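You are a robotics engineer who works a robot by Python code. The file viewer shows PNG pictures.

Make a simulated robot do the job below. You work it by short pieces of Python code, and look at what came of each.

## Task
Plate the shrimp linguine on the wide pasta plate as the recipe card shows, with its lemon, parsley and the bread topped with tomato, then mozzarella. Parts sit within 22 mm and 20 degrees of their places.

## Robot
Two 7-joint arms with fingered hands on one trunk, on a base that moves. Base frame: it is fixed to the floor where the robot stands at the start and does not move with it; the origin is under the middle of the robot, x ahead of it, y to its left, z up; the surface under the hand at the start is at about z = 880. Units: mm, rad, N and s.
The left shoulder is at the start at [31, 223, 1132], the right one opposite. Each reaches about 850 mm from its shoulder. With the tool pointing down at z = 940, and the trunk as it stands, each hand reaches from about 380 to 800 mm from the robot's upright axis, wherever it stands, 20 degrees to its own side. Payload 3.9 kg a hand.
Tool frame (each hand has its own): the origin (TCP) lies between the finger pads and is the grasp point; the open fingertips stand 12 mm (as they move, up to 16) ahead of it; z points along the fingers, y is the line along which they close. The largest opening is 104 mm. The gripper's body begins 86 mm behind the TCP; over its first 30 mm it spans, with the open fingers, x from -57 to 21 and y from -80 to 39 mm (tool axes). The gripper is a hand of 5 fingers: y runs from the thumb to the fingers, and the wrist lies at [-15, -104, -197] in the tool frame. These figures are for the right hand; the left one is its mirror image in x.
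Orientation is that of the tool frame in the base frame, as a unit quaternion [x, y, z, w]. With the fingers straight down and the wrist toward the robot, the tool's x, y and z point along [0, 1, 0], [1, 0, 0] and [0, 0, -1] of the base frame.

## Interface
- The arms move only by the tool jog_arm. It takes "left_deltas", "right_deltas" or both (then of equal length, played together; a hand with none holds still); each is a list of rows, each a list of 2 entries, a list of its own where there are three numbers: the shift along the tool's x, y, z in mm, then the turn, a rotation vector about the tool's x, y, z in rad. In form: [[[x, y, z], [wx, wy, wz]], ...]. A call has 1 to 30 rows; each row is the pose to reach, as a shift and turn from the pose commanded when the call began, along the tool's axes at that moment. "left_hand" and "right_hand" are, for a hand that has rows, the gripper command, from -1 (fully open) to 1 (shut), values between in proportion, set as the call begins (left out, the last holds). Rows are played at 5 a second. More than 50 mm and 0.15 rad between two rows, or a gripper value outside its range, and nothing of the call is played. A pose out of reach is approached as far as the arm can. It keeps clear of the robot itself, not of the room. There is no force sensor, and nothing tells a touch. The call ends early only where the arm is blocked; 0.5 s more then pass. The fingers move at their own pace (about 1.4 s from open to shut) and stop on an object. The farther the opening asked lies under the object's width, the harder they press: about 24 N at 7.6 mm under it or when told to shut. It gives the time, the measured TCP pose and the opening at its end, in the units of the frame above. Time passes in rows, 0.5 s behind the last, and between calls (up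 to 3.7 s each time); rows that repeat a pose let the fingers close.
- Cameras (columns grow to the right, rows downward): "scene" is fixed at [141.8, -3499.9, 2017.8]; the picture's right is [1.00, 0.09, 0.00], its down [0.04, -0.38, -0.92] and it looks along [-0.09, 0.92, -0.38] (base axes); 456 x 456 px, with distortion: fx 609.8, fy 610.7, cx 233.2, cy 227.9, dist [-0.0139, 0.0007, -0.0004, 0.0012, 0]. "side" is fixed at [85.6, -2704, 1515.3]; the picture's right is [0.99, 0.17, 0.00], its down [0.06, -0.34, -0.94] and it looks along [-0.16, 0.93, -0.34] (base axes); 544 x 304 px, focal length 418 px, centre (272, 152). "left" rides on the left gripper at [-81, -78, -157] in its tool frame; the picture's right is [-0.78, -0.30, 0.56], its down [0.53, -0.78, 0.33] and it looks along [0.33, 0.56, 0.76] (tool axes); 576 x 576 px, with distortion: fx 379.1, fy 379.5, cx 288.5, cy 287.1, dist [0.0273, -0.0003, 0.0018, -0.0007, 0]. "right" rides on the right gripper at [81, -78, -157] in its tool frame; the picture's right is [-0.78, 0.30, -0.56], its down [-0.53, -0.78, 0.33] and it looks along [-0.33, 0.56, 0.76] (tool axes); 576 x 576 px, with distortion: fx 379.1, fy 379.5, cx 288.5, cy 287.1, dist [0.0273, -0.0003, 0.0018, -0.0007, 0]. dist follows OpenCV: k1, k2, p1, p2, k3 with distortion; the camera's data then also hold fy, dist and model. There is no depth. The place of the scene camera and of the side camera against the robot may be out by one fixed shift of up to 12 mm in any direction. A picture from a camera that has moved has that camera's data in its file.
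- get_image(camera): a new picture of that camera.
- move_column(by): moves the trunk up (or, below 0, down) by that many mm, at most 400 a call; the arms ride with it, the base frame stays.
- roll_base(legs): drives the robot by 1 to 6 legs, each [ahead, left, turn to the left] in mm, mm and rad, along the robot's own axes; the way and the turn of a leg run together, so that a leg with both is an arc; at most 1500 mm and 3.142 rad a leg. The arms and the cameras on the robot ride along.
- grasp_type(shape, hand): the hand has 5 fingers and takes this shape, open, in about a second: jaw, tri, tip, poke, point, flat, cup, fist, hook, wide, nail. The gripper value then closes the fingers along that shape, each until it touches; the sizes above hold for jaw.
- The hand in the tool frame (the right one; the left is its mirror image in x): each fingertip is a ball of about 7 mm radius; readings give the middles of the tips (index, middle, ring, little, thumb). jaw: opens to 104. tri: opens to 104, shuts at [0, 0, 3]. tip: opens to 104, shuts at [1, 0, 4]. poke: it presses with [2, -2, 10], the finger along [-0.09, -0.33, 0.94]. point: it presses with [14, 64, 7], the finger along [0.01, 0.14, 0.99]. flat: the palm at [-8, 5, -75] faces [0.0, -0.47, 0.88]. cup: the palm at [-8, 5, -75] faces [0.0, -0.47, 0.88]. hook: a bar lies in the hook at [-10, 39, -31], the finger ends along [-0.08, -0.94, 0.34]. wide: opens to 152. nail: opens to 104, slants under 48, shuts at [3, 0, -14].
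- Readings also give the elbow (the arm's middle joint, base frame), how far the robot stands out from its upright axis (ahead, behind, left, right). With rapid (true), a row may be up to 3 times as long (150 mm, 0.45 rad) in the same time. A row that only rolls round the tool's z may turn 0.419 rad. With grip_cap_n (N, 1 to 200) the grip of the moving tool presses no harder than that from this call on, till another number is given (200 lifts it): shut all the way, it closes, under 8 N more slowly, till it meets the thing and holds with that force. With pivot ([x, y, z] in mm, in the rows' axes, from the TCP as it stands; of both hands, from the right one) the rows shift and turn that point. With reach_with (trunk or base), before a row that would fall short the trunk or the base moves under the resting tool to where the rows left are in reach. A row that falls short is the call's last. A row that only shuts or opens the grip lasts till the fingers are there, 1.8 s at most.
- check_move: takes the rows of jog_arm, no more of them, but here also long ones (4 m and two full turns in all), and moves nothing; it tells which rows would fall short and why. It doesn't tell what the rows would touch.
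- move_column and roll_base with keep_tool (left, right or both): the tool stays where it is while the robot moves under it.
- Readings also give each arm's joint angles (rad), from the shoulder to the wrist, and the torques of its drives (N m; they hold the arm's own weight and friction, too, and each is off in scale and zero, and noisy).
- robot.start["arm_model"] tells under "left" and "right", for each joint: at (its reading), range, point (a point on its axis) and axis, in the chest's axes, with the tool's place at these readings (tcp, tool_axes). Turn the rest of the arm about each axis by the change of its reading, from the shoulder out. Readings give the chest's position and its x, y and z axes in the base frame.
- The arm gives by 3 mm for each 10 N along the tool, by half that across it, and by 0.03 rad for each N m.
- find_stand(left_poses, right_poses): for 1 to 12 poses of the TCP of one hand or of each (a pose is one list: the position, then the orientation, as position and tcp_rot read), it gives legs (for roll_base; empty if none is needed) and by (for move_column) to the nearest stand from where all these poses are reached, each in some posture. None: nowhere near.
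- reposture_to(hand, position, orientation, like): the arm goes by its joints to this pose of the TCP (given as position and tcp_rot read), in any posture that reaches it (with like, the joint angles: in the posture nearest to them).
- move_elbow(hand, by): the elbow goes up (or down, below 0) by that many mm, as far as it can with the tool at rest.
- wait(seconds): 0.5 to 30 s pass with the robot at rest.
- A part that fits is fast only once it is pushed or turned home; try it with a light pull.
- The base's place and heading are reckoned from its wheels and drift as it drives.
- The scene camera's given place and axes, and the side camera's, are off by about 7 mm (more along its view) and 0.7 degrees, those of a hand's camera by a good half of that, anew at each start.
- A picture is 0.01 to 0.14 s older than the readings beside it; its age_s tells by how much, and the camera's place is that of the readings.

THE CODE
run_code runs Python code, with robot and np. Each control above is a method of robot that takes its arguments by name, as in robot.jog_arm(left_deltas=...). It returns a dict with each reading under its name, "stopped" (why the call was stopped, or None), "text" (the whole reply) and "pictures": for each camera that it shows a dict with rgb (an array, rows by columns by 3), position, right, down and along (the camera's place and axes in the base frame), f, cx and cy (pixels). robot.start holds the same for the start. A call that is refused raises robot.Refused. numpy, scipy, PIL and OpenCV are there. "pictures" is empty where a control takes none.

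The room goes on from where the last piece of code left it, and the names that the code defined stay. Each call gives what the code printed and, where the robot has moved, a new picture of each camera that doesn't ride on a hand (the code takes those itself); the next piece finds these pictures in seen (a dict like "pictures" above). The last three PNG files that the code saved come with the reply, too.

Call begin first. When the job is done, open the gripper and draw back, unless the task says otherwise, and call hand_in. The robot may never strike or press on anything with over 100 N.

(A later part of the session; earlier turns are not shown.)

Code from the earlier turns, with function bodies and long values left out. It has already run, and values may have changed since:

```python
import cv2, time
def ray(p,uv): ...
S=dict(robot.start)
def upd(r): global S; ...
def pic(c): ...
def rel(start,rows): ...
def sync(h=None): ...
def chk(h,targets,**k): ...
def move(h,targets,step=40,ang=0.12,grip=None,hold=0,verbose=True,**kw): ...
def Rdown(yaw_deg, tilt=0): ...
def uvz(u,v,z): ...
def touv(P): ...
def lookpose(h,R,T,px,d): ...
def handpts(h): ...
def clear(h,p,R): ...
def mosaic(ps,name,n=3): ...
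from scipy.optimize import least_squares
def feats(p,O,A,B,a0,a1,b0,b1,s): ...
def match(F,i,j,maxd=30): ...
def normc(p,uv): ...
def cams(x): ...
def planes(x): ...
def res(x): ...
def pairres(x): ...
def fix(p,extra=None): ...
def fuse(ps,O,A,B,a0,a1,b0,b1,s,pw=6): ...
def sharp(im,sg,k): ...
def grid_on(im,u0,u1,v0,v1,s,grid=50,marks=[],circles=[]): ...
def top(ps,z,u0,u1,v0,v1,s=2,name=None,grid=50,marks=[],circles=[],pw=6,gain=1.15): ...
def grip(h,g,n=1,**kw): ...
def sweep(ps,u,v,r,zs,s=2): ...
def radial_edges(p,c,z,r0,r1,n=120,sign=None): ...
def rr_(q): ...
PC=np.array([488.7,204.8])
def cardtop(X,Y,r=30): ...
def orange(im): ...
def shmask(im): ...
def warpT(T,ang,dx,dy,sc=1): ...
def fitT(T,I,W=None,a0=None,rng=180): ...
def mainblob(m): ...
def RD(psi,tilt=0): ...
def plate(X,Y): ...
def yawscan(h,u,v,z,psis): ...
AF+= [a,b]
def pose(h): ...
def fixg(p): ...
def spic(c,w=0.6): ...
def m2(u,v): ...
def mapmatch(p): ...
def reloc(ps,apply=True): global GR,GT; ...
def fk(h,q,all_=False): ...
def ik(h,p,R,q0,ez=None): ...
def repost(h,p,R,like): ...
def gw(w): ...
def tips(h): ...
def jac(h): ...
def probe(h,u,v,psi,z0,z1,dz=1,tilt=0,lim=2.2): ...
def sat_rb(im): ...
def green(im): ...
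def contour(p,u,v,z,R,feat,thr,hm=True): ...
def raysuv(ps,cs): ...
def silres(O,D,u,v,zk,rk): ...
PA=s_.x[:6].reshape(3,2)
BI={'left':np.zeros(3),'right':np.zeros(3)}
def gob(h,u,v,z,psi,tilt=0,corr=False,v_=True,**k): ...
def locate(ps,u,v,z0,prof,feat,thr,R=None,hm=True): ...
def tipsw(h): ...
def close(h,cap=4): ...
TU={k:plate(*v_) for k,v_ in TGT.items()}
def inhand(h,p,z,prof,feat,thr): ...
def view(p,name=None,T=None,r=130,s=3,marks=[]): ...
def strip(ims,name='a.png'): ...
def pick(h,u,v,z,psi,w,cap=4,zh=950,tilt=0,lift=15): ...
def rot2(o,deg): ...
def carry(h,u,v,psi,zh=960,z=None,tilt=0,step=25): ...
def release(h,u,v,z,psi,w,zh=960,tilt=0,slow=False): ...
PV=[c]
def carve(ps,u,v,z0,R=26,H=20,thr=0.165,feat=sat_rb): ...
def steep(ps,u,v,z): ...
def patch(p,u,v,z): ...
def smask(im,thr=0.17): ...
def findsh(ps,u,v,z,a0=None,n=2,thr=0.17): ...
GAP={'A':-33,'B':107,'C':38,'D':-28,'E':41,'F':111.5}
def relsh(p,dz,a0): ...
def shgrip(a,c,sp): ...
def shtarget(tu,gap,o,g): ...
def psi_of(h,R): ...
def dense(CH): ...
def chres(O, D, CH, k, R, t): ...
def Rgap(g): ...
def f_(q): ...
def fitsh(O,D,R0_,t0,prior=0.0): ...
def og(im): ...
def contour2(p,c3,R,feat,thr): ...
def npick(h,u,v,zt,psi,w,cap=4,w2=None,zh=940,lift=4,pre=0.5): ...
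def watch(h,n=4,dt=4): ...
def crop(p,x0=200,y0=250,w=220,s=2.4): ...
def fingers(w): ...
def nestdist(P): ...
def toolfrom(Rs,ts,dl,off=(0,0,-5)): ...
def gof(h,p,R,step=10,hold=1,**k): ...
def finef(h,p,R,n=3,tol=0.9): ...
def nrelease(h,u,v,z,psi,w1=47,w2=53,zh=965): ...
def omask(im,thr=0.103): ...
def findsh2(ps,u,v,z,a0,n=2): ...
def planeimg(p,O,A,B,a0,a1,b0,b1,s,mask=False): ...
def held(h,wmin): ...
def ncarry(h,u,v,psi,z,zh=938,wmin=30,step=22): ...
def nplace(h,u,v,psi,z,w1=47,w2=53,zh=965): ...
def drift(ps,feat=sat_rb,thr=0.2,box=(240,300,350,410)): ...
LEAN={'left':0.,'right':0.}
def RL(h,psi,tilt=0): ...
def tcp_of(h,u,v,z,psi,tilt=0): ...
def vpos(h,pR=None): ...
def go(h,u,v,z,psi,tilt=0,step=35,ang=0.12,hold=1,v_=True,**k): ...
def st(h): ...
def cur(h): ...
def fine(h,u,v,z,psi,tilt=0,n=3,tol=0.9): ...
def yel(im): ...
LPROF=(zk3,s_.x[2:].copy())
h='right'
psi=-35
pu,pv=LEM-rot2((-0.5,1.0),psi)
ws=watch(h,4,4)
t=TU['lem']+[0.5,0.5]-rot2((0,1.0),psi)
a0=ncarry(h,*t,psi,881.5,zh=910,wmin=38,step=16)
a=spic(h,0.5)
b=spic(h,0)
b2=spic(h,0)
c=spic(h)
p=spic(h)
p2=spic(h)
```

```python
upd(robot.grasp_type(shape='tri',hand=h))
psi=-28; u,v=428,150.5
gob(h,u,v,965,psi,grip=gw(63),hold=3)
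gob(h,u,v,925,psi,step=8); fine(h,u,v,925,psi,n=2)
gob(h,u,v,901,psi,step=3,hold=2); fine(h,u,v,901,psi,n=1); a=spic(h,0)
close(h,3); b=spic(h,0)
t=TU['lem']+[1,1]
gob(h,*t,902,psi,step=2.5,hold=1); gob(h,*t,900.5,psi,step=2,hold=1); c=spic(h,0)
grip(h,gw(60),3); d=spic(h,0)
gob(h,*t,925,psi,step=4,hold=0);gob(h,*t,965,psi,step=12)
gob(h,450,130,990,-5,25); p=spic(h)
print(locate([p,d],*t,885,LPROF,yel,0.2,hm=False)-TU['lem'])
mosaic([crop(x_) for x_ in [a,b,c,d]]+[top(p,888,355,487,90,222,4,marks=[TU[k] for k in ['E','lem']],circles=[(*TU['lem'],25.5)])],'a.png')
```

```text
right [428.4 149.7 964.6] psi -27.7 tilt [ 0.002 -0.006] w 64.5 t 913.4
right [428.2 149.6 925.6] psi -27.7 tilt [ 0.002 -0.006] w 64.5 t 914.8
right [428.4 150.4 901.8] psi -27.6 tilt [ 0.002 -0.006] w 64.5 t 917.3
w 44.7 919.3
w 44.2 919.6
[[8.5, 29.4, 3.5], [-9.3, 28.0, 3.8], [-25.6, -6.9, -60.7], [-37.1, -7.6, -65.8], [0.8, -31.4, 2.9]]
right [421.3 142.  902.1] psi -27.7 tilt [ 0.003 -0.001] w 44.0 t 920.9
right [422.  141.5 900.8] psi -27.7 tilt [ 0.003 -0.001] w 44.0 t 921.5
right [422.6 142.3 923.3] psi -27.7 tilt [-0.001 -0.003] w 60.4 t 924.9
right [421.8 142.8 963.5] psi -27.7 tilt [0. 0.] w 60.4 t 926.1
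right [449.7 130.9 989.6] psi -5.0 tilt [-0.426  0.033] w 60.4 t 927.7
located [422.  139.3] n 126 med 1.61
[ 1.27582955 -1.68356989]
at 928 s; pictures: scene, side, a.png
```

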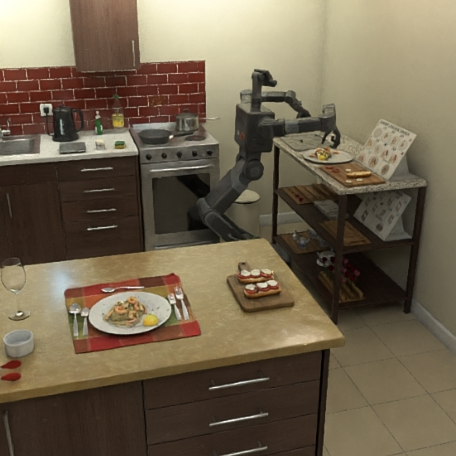

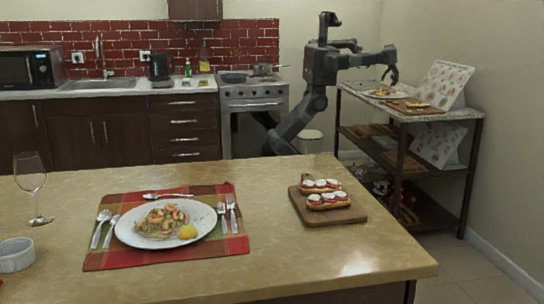

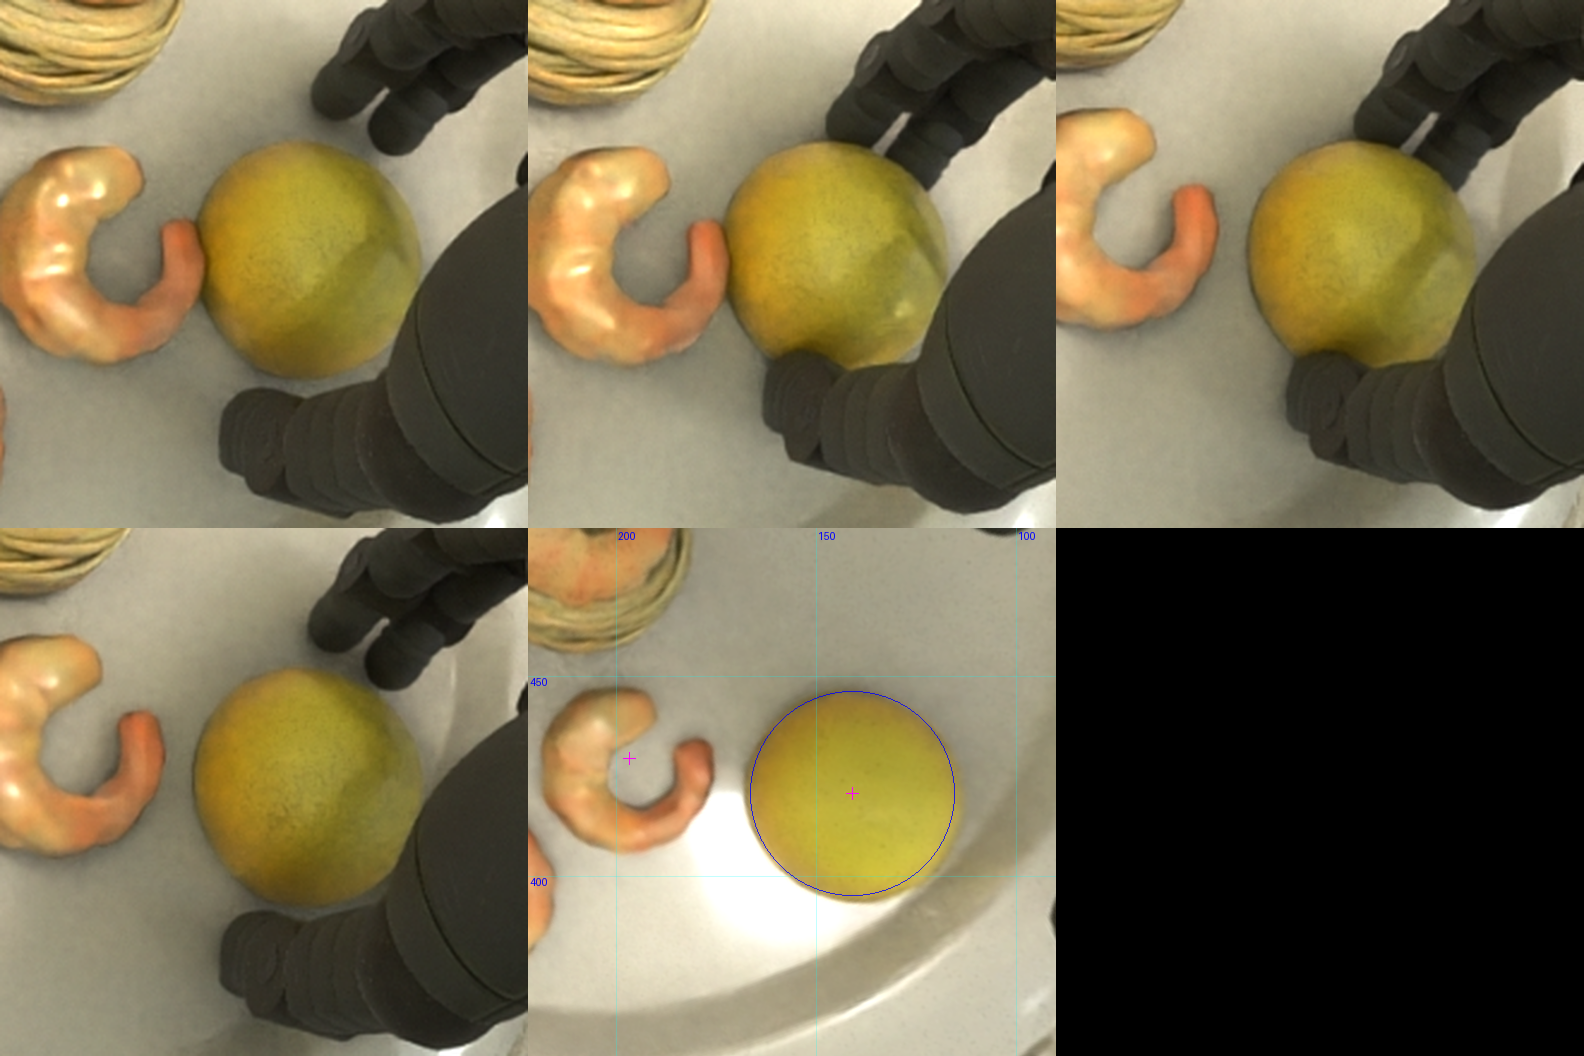

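```python
gob('right',420,-150,1030,-15)
h='left'; LEAN[h]=0
CV=[]
for pp in [(590,490,960,0,25),(560,450,930,-10,0),(610,760,975,35,25),(580,690,930,40,0)]:
    t=chk(h,[(uvz(*pp[:3]),RD(*pp[3:]))])
    if 'every row' not in t: print(pp,t); continue
    gob(h,*pp); CV.append(spic(h))
ims=[top(p,884,570,660,385,475,6,grid=10,marks=[PA[1]],gain=1.4) for p in CV[:2]]+[top(p,884,580,670,685,775,6,grid=10,marks=[PA[2]],gain=1.4) for p in CV[2:]]
mosaic(ims,'a.png',2)
# rim steps
PLV=[p for p in AF if p['cam']=='left']+PV
for r0,r1 in((112,126),(126,140)):
    obs=[]
    for p in PLV:
        for uv,val in radial_edges(p,PC,889,r0,r1,120):
            gr=np.abs(np.gradient(cv2.GaussianBlur(val[:,None],(0,0),2)[:,0])); i=gr.argmax()
            if 4<i<len(gr)-5 and 0.7<gr[i]<5: obs.append((p,uv[i]))
    DO=np.array([ray(p,uv)[0] for p,uv in obs]); OO=np.array([p['position'] for p,uv in obs])
    s_=least_squares(rr_,[*PC,889,(r0+r1)/2],loss='cauchy',f_scale=0.5); print(len(obs),s_.x.round(1),np.median(abs(s_.fun)))
```

```text
right [ 421.  -149.5 1029.3] psi -14.6 tilt [-0.004  0.003] w 60.4 t 931.2
left [590.3 490.7 956.7] psi -0.2 tilt [-0.428 -0.007] w 51.2 t 932.9
left [559.  451.  927.7] psi -9.6 tilt [-0.004 -0.005] w 51.2 t 935.6
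(610, 760, 975, 35, 25) left hand would fall short: row 1 (row 1: the arm is stretched; short by 57.0 mm and 0.157 rad; no clear posture reaches the last pose from here; it does with the base 71.0 mm ahead and 71.0 to the left; it does with the tool turned by [0.436, -0.297, 0.0] rad about the base axes; with reach_with the robot looks for a place from which the rows are in reach)
left fingertips at the last pose, as now bent (base frame): [[313.0, 957.0, 968.0], [296.0, 947.0, 1016.0], [283.0, 957.0, 1026.0], [275.0, 964.0, 1032.0], [280.0, 907.0, 998.0]]
left [578.1 692.3 927.3] psi 40.2 tilt [-0.001 -0.009] w 51.2 t 938.5
444 [489.4 204.8 886.9 122.2] 0.5194766932025345
483 [488.2 204.5 895.6 131.7] 0.41017451349105727
at 939 s; pictures: scene, side, a.png
```

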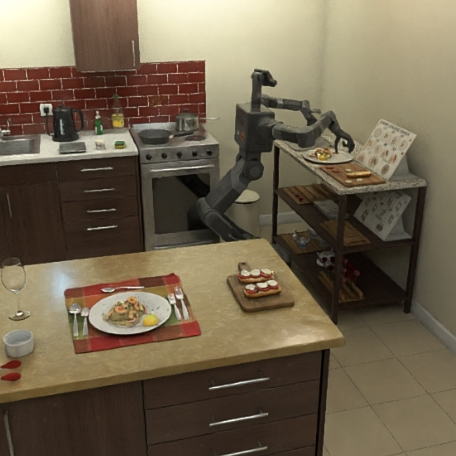

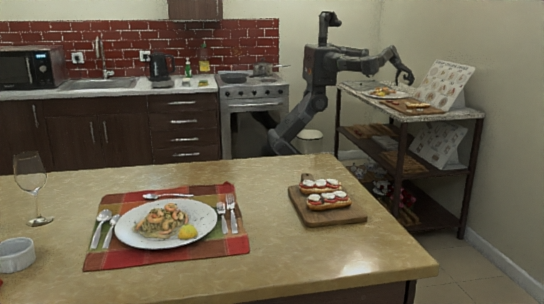

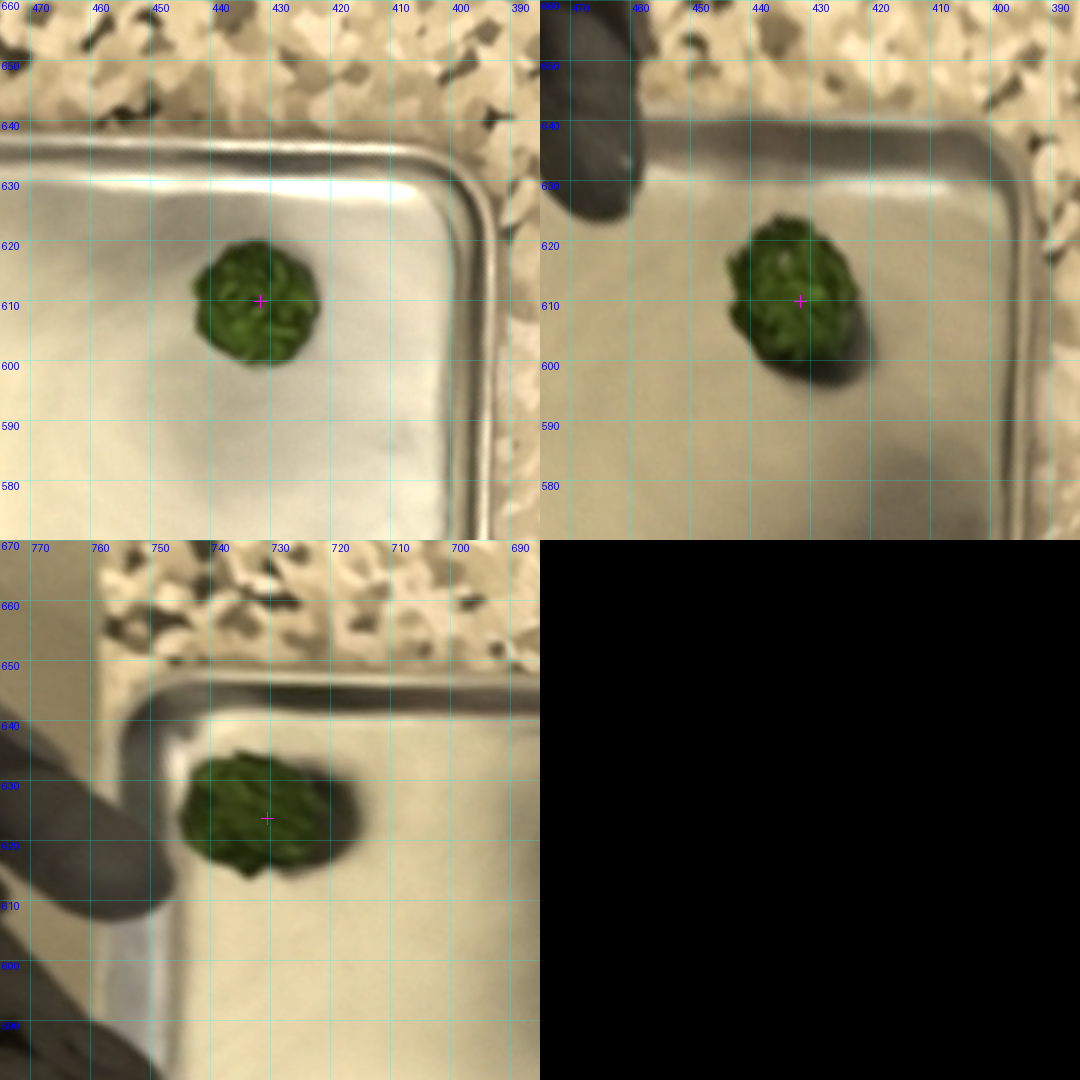

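```python
def grn(im):
    f=im.astype(np.float32); return (f[...,1]-f[...,2])/(f.sum(2)+30)*(f[...,1]>0.93*f[...,0])
PPROF=([882.5,886,890,894,896],[8.5,10,9.3,5.5,2])
u,v=PA[0]; psi=-10
gob(h,500,620,960,0)
pu,pv=np.array([u,v])+rot2((0.5,2),psi)
a,b,c=npick(h,pu,pv,877.7,psi,30,cap=3,lift=6,pre=0.8)
ws=watch(h,3,4)
mosaic([crop(x_) for x_ in [a,b,c]+ws],'a.png')
```

```text
left [498.4 620.7 957.6] psi 0.1 tilt [-0.002 -0.004] w 51.2 t 941.0
left [464.2 618.6 879.6] psi -9.9 tilt [-0.004 -0.005] w 30.5 t 948.1
left [465.5 617.  876.8] psi -9.9 tilt [ 0.    -0.004] w 30.6 t 949.5
w 19.1 950.9
w 18.7 951.2
[[-3.1, 15.4, -13.4], [8.7, -3.6, -53.0], [24.9, -5.5, -60.5], [35.9, -7.1, -66.0], [-1.6, -17.8, -15.5]]
left [465.3 617.  877. ] psi -9.9 tilt [-0.002 -0.005] w 18.7 t 951.2
left [464.8 618.5 883.5] psi -9.9 tilt [-0.002 -0.005] w 18.4 t 952.3
956.9 18.2 [-2.8, 16.6, -13.5] [-1.6, -17.8, -15.5]
960.9 18.2 [-2.8, 16.6, -13.5] [-1.6, -17.8, -15.5]
964.9 18.2 [-2.8, 16.6, -13.5] [-1.6, -17.8, -15.5]
at 965 s; pictures: scene, side, a.png
```

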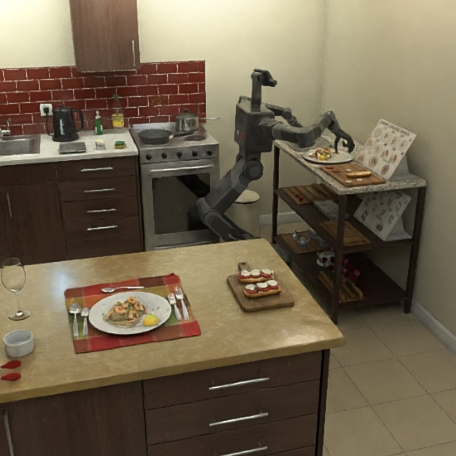

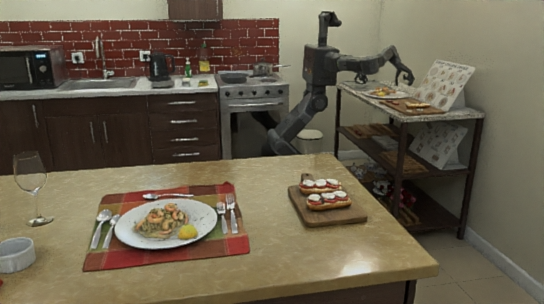

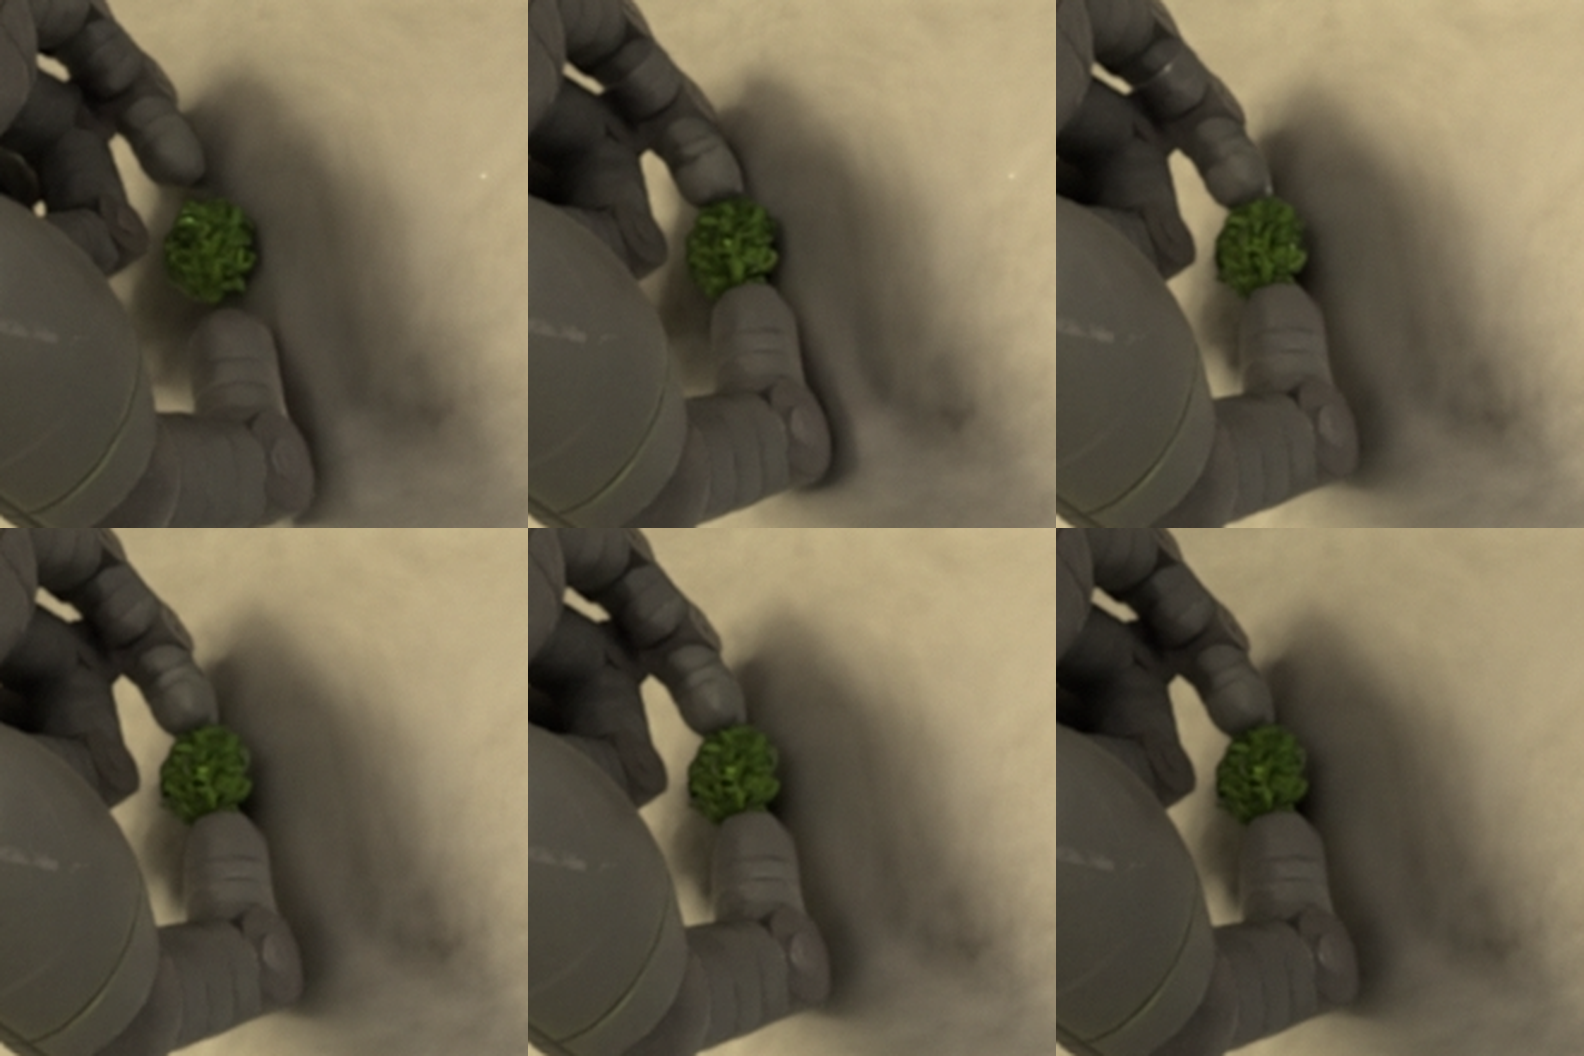

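```python
def pplace(h,key,psi,off=(-0.8,-2.2),z=891):
    t=TU[key]-rot2(off,psi)
    a0=ncarry(h,*t,psi,z,zh=912,wmin=14,step=18)
    gob(h,*t,z,psi,step=1.2,hold=2); a=spic(h,0.5)
    grip(h,gw(31),3); st(h); b=spic(h,0)
    gob(h,*t,z+20,psi,step=3,hold=0,v_=False);gob(h,*t,960,psi,step=12,v_=False); c=spic(h)
    mosaic([crop(a0),crop(a),crop(b),view(c,None,uvz(*t,900),r=110,s=2.4)],'a.png',2)
    print(locate([c],*TU[key],895.5,PPROF,grn,0.14,hm=False)-TU[key])
pplace(h,'p1',-10)
```

```text
left [515.5 353.2 897.2] psi -9.9 tilt [-0.004 -0.005] w 18.1 t 971.8
left [516.4 353.8 890.7] psi -9.9 tilt [-0.004 -0.005] w 18.1 t 973.3
left [516.3 353.5 890.6] psi -9.9 tilt [-0.004 -0.005] w 31.8 t 975.6
located [517.2 350.9] n 68 med 0.4
[ 2.49648363 -0.40730029]
at 979 s; pictures: scene, side, a.png
```

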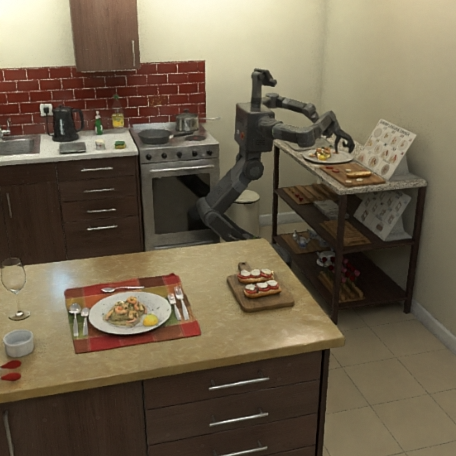

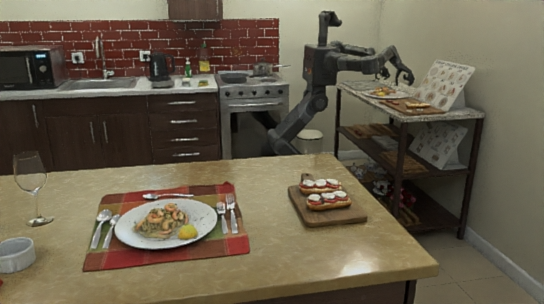

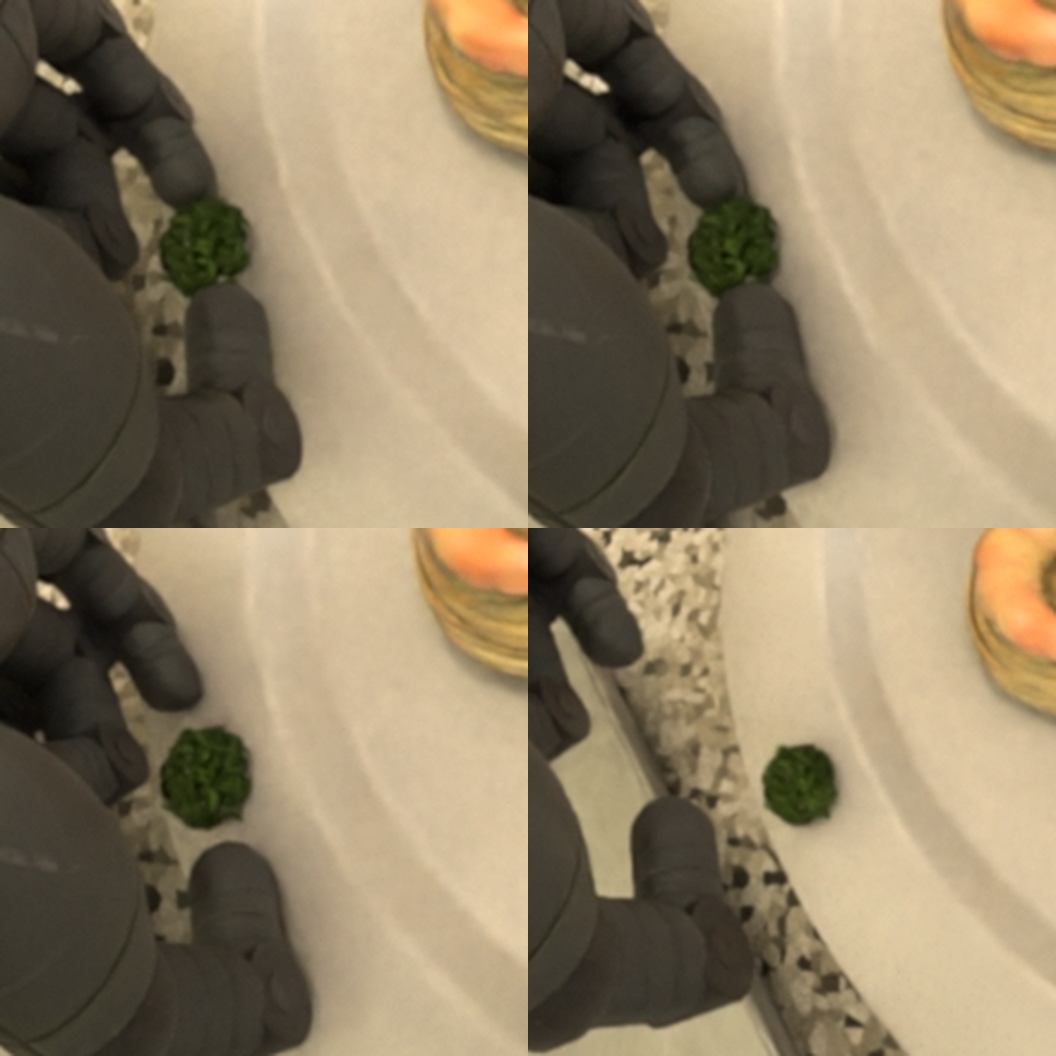

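```python
u,v=PA[1]; psi=-82
print(chk(h,[(uvz(u,v,950),RD(psi)),(uvz(u,v,877),RD(psi))]).split('\n')[0])
pu,pv=np.array([u,v])+rot2((0,2),psi)
a,b,c=npick(h,pu,pv,877.9,psi,28,cap=3,lift=6,pre=0.6,zh=950)
ws=watch(h,3,3)
mosaic([crop(x_) for x_ in [a,b,c]+ws],'a.png')
```

```text
every row is in reach
left [612.  431.2 882.9] psi -81.6 tilt [-0.001 -0.008] w 28.8 t 986.3
left [612.1 431.4 881.9] psi -81.5 tilt [ 0.004 -0.019] w 28.7 t 988.4
w 21.6 989.8
w 21.2 990.3
[[-1.6, 19.3, -13.4], [8.6, -3.6, -52.6], [25.4, -6.4, -60.2], [36.7, -6.7, -66.3], [-2.2, -15.1, -16.2]]
left [612.9 429.6 881.6] psi -81.6 tilt [ 0.004 -0.021] w 21.2 t 990.3
left [612.2 432.7 882.7] psi -81.5 tilt [-0.    -0.004] w 19.1 t 991.6
995.2 19.1 [-3.9, 16.9, -14.2] [-3.5, -16.2, -15.8]
998.2 19.1 [-3.9, 16.9, -14.2] [-3.5, -16.2, -15.8]
1001.2 18.6 [-3.9, 16.9, -14.2] [-3.5, -16.2, -15.8]
at 1001 s; pictures: scene, side, a.png
```

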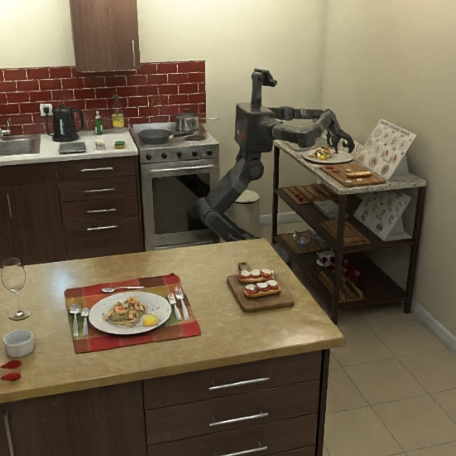

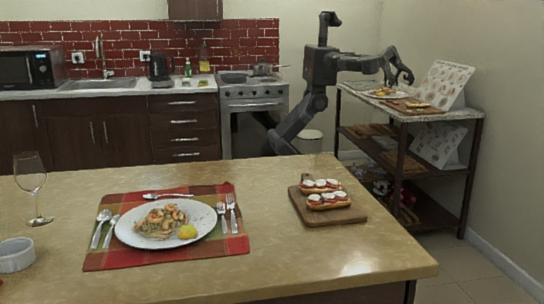

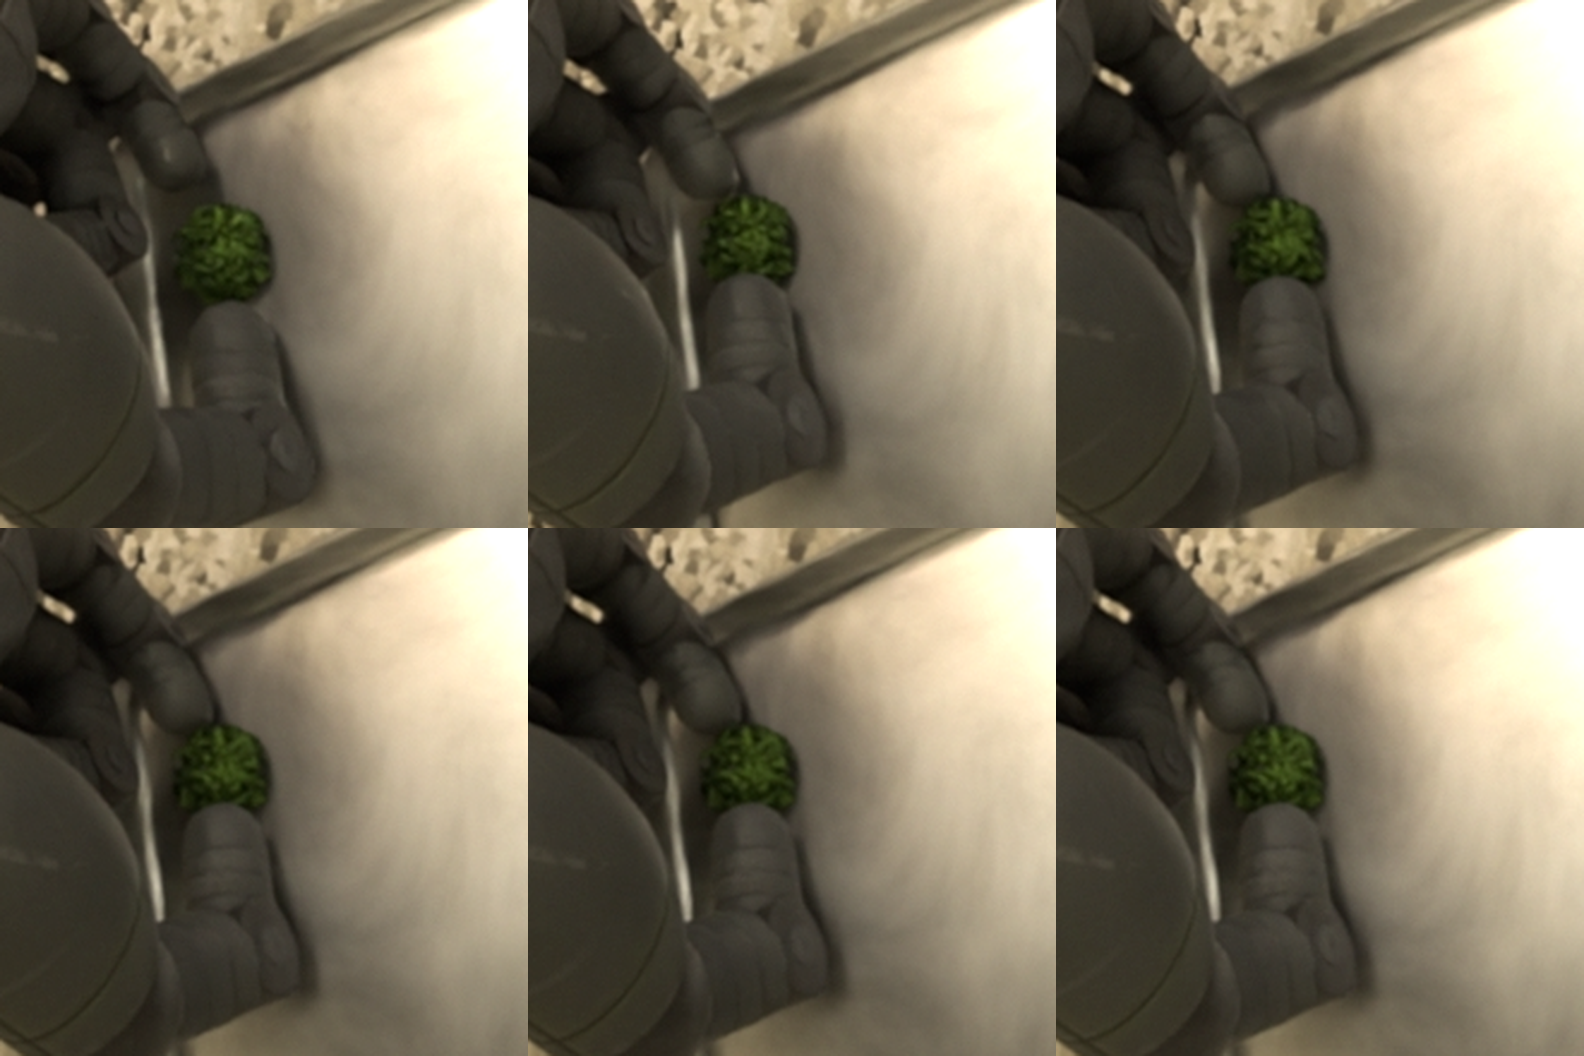

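```python
print(BI, cur(h)); BI[h]=np.array([-0.5,0,-1.2])
gob(h,595,455,883,psi,step=5); gob(h,550,500,883,psi,step=10); 
gob(h,550,500,882,psi,step=2,hold=2); a=spic(h,0)
grip(h,gw(31),3); b=spic(h,0)
gob(h,550,500,900,psi,step=4); gob(h,550,500,950,-20,step=10); c=spic(h)
pb=locate([c,b],548,500,882.5,PPROF,grn,0.14,hm=False)
mosaic([crop(a),crop(b),view(c,None,uvz(550,500,888),r=110,s=2.4)],'b.png')
psi=-10
pu,pv=pb+rot2((0.5,2),psi)
a,b,c=npick(h,pu,pv,877.7,psi,30,cap=3,lift=6,pre=0.8)
ws=watch(h,3,3)
mosaic([crop(x_) for x_ in [a,b,c]+ws],'a.png')
```

```text
{'left': array([-1.41690028, -1.65727176,  0.92348202]), 'right': array([0.73626272, 1.14882782, 1.68      ])} (np.float64(611.7342558674331), np.float64(431.8233477348292), np.float64(883.9), np.float64(-82.00000000000001))
left [594.  454.2 882.3] psi -81.5 tilt [-0.    -0.004] w 18.6 t 1002.8
left [549.5 499.9 882.3] psi -81.5 tilt [-0.    -0.004] w 18.9 t 1004.8
left [549.6 500.  881.9] psi -81.5 tilt [-0.    -0.004] w 19.2 t 1005.5
left [548.9 498.6 899.2] psi -81.5 tilt [-0.    -0.004] w 30.7 t 1009.2
left [549.1 499.2 950.6] psi -19.8 tilt [-0.002 -0.005] w 30.7 t 1011.8
located [545.3 497.9] n 132 med 0.36
left [545.6 499.3 878.8] psi -9.9 tilt [-0.005 -0.007] w 30.1 t 1020.4
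left [546.4 500.  876.7] psi -9.9 tilt [-0.003 -0.006] w 31.0 t 1021.9
w 20.3 1023.3
w 19.1 1023.6
[[-2.8, 16.8, -14.3], [9.0, -3.4, -52.8], [25.3, -5.7, -60.1], [36.9, -7.1, -65.9], [-1.9, -17.7, -15.3]]
left [546.5 499.7 876.9] psi -9.9 tilt [-0.003 -0.006] w 19.1 t 1023.6
left [547.5 499.2 882.7] psi -9.9 tilt [-0.005 -0.007] w 18.2 t 1024.8
1028.4 18.2 [-2.7, 16.6, -12.6] [-1.9, -17.7, -15.3]
1031.4 18.2 [-2.7, 16.6, -12.6] [-1.9, -17.7, -15.3]
1034.4 18.2 [-2.7, 16.6, -12.6] [-1.9, -17.7, -15.3]
at 1034 s; pictures: scene, side, b.png, a.png
```

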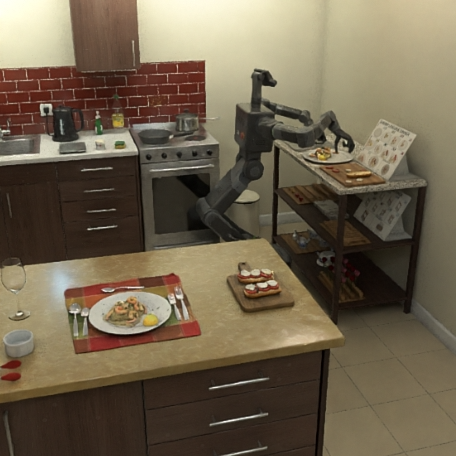

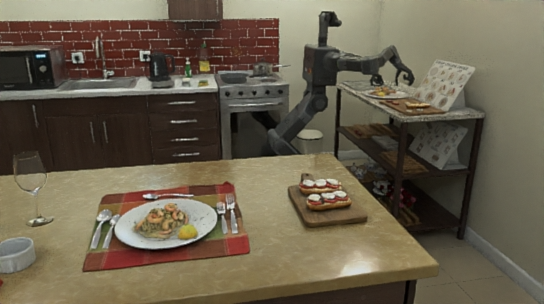

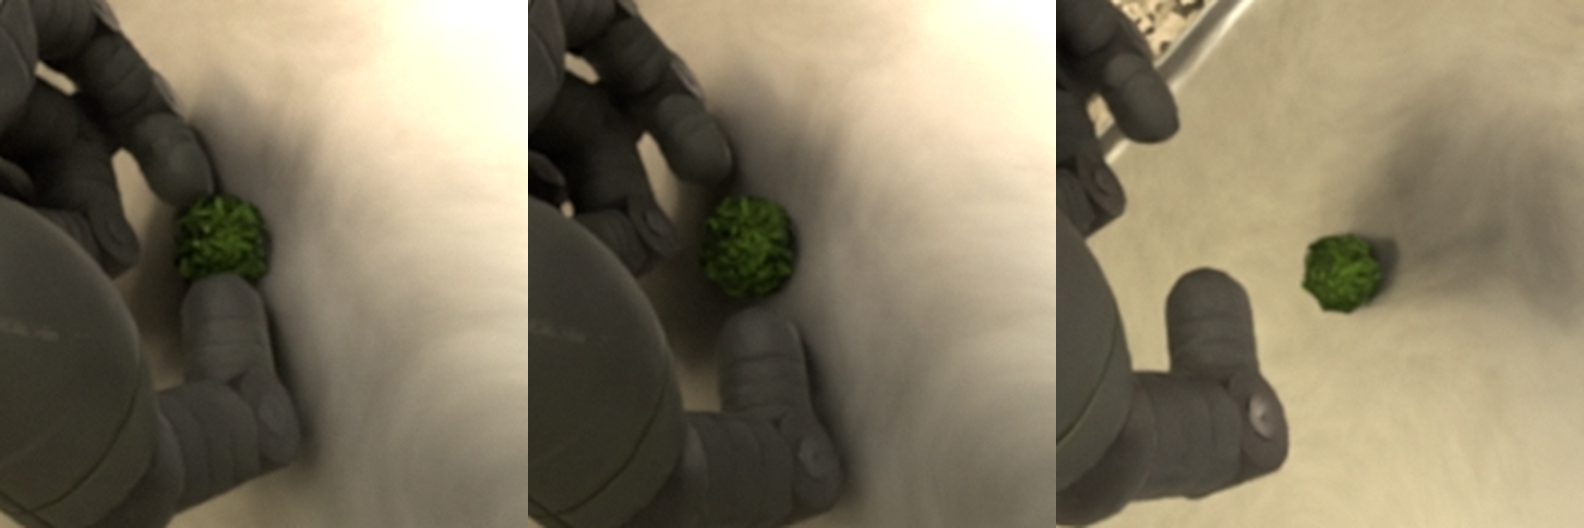

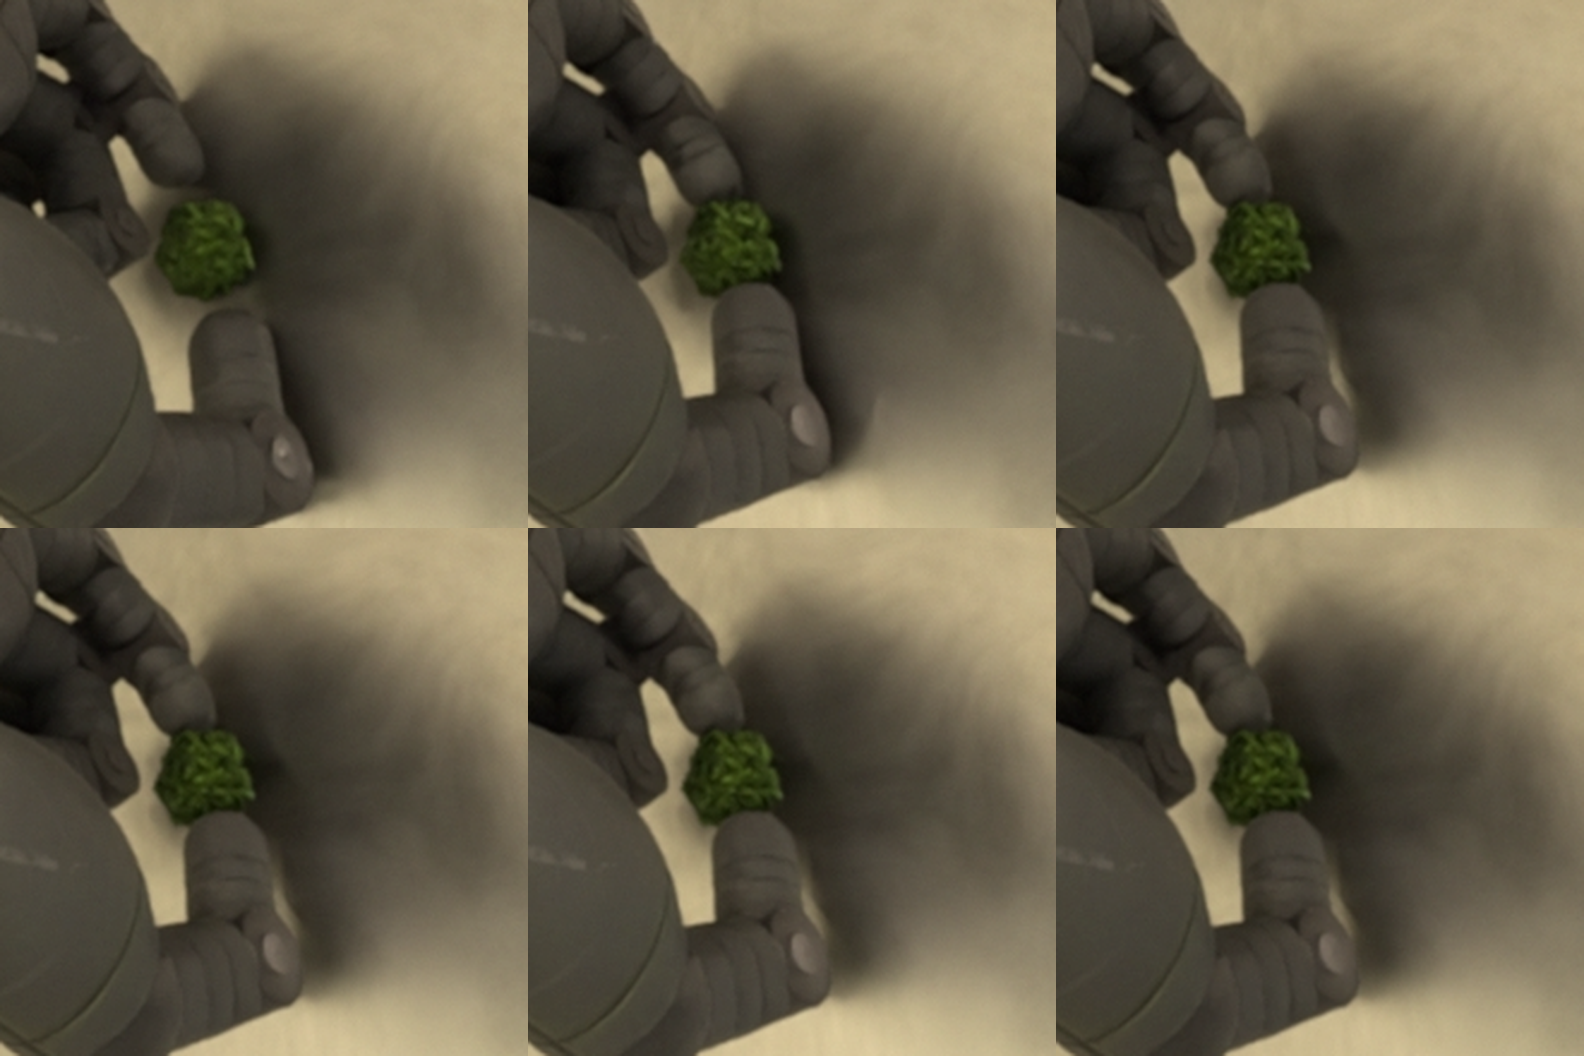

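```python
pplace(h,'p2',15,off=(-0.3,-1.8))
```

```text
left [449.6 350.3 897.6] psi 15.0 tilt [ 0.001 -0.004] w 18.2 t 1042.2
left [449.9 350.9 891.3] psi 15.0 tilt [ 0.001 -0.004] w 18.3 t 1043.7
left [449.5 351.1 890.8] psi 15.2 tilt [-0.    -0.006] w 30.1 t 1046.1
located [449.9 350.6] n 68 med 0.41
[-0.33818772  1.39543698]
at 1050 s; pictures: scene, side, a.png
```

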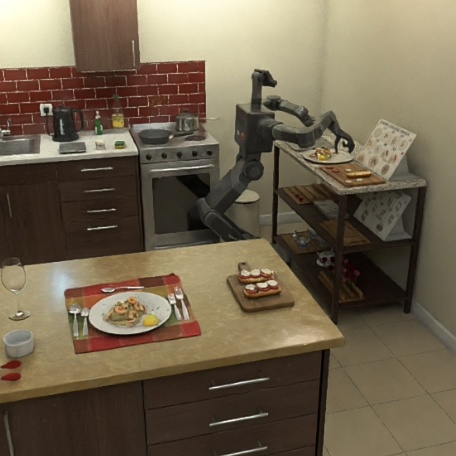

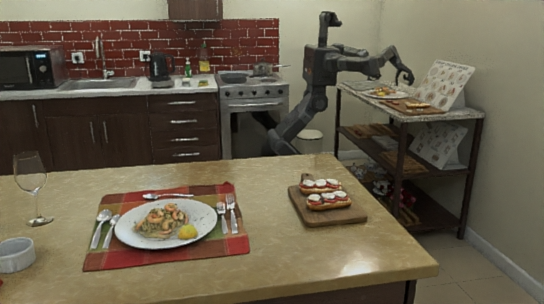

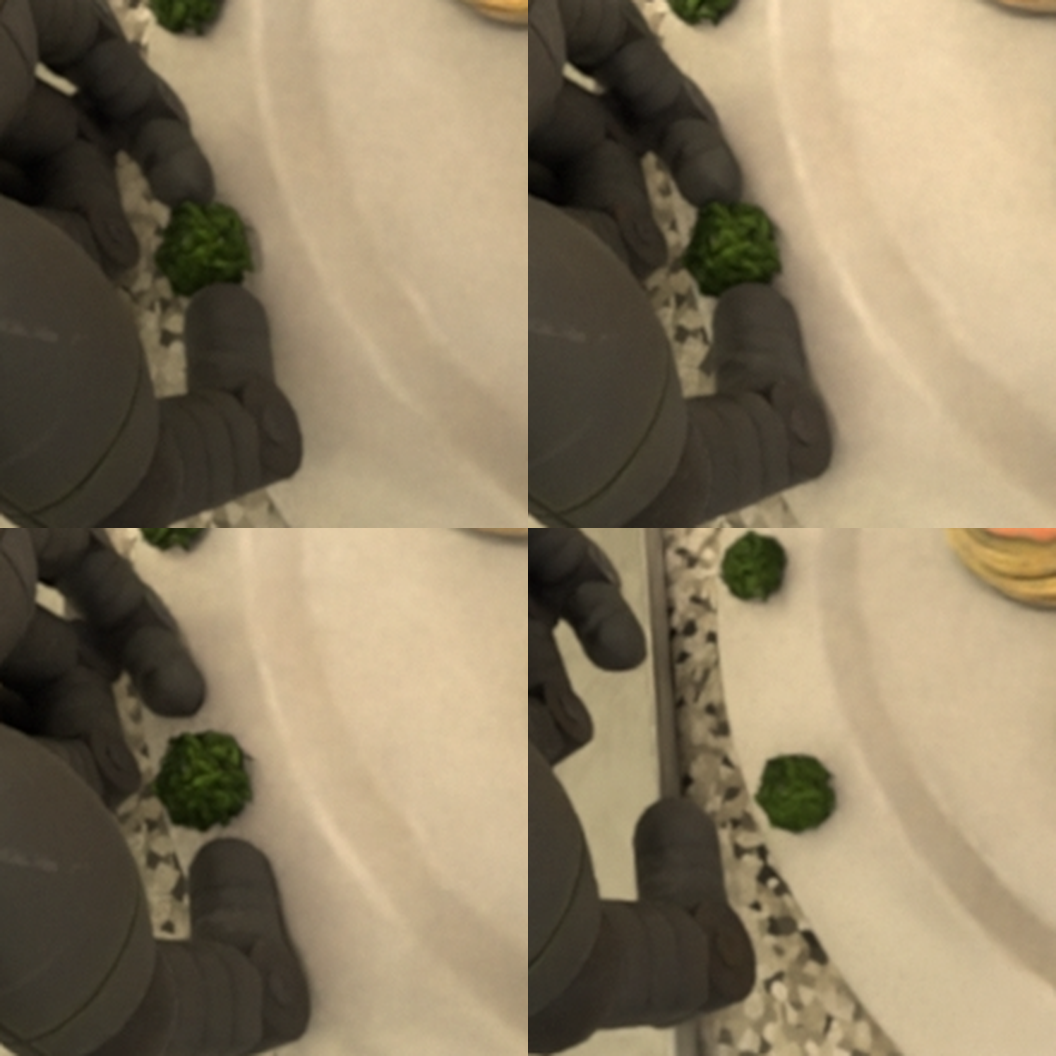

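```python
gob(h,540,620,975,30)
upd(robot.grasp_type(shape='tip',hand=h))
psi=45; u,v=PA[2]
print(chk(h,[(uvz(u,v,950),RD(psi)),(uvz(u,v,896),RD(psi))]).split('\n')[0])
gob(h,u,v,945,psi,grip=gw(28),hold=5); a=spic(h)
pc=locate([a]+CV[2:],u,v,882.5,PPROF,grn,0.14,hm=False)
pu,pv=pc+rot2((-3.5,0),psi)
gob(h,pu,pv,916,psi,step=6); fine(h,pu,pv,916,psi); b=spic(h,0); print(S['left_fingertips'],BI[h])
probe(h,pu-BI[h][0],pv-BI[h][1],psi,912,899,dz=1.3,lim=2.3); c=spic(h,0)
mosaic([crop(x_) for x_ in [a,b,c]],'a.png')
```

```text
left [536.2 620.2 971.9] psi 29.9 tilt [-0.007 -0.005] w 30.9 t 1053.0
every row is in reach
left [621.9 731.4 942.2] psi 44.9 tilt [-0.007 -0.003] w 28.2 t 1056.2
located [624.  730.7] n 150 med 0.42
left [619.7 729.4 913.1] psi 44.9 tilt [-0.007 -0.003] w 28.2 t 1058.5
[[0.6, 20.5, 4.2], [9.0, -3.7, -47.2], [25.8, -7.1, -55.3], [35.7, -7.6, -61.7], [-0.4, -21.9, 3.8]] [-1.45355544 -0.26481913 -2.11      ]
left [621.4 727.2 909.5] psi 45.0 tilt [-0.007 -0.003] w 28.2 t 1061.2
910.7 meas [619.7 728.3 908.6] e -2.1 Fz -0.0 tipz [904.3 955.8 904.9]
909.4 meas [620.5 728.6 907.1] e -2.3 Fz 0.4 tipz [902.8 954.3 903.4]
908.1 meas [622.  726.7 906.1] e -2.0 Fz -0.1 tipz [901.8 953.3 902.4]
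906.8 meas [621.1 727.7 904.8] e -2.0 Fz 0.2 tipz [900.5 952.  901.1]
905.5 meas [620.6 727.4 903. ] e -2.5 Fz 0.9 tipz [898.7 950.2 899.3]
904.2 meas [620.9 726.7 902.5] e -1.7 Fz 1.3 tipz [897.9 949.7 898.8]
902.9 meas [620.2 726.4 902.1] e -0.8 Fz 0.4 tipz [897.5 949.3 898.4]
901.6 meas [620.2 726.  901.7] e 0.1 Fz 2.1 tipz [897.  948.9 898. ]
900.3 meas [621.2 726.4 900.5] e 0.2 Fz 2.6 tipz [895.8 947.7 896.8]
899.0 meas [619.7 726.5 896.1] e -2.9 Fz 1.6 tipz [891.4 943.3 892.4]
at 1069 s; pictures: scene, side, a.png
```

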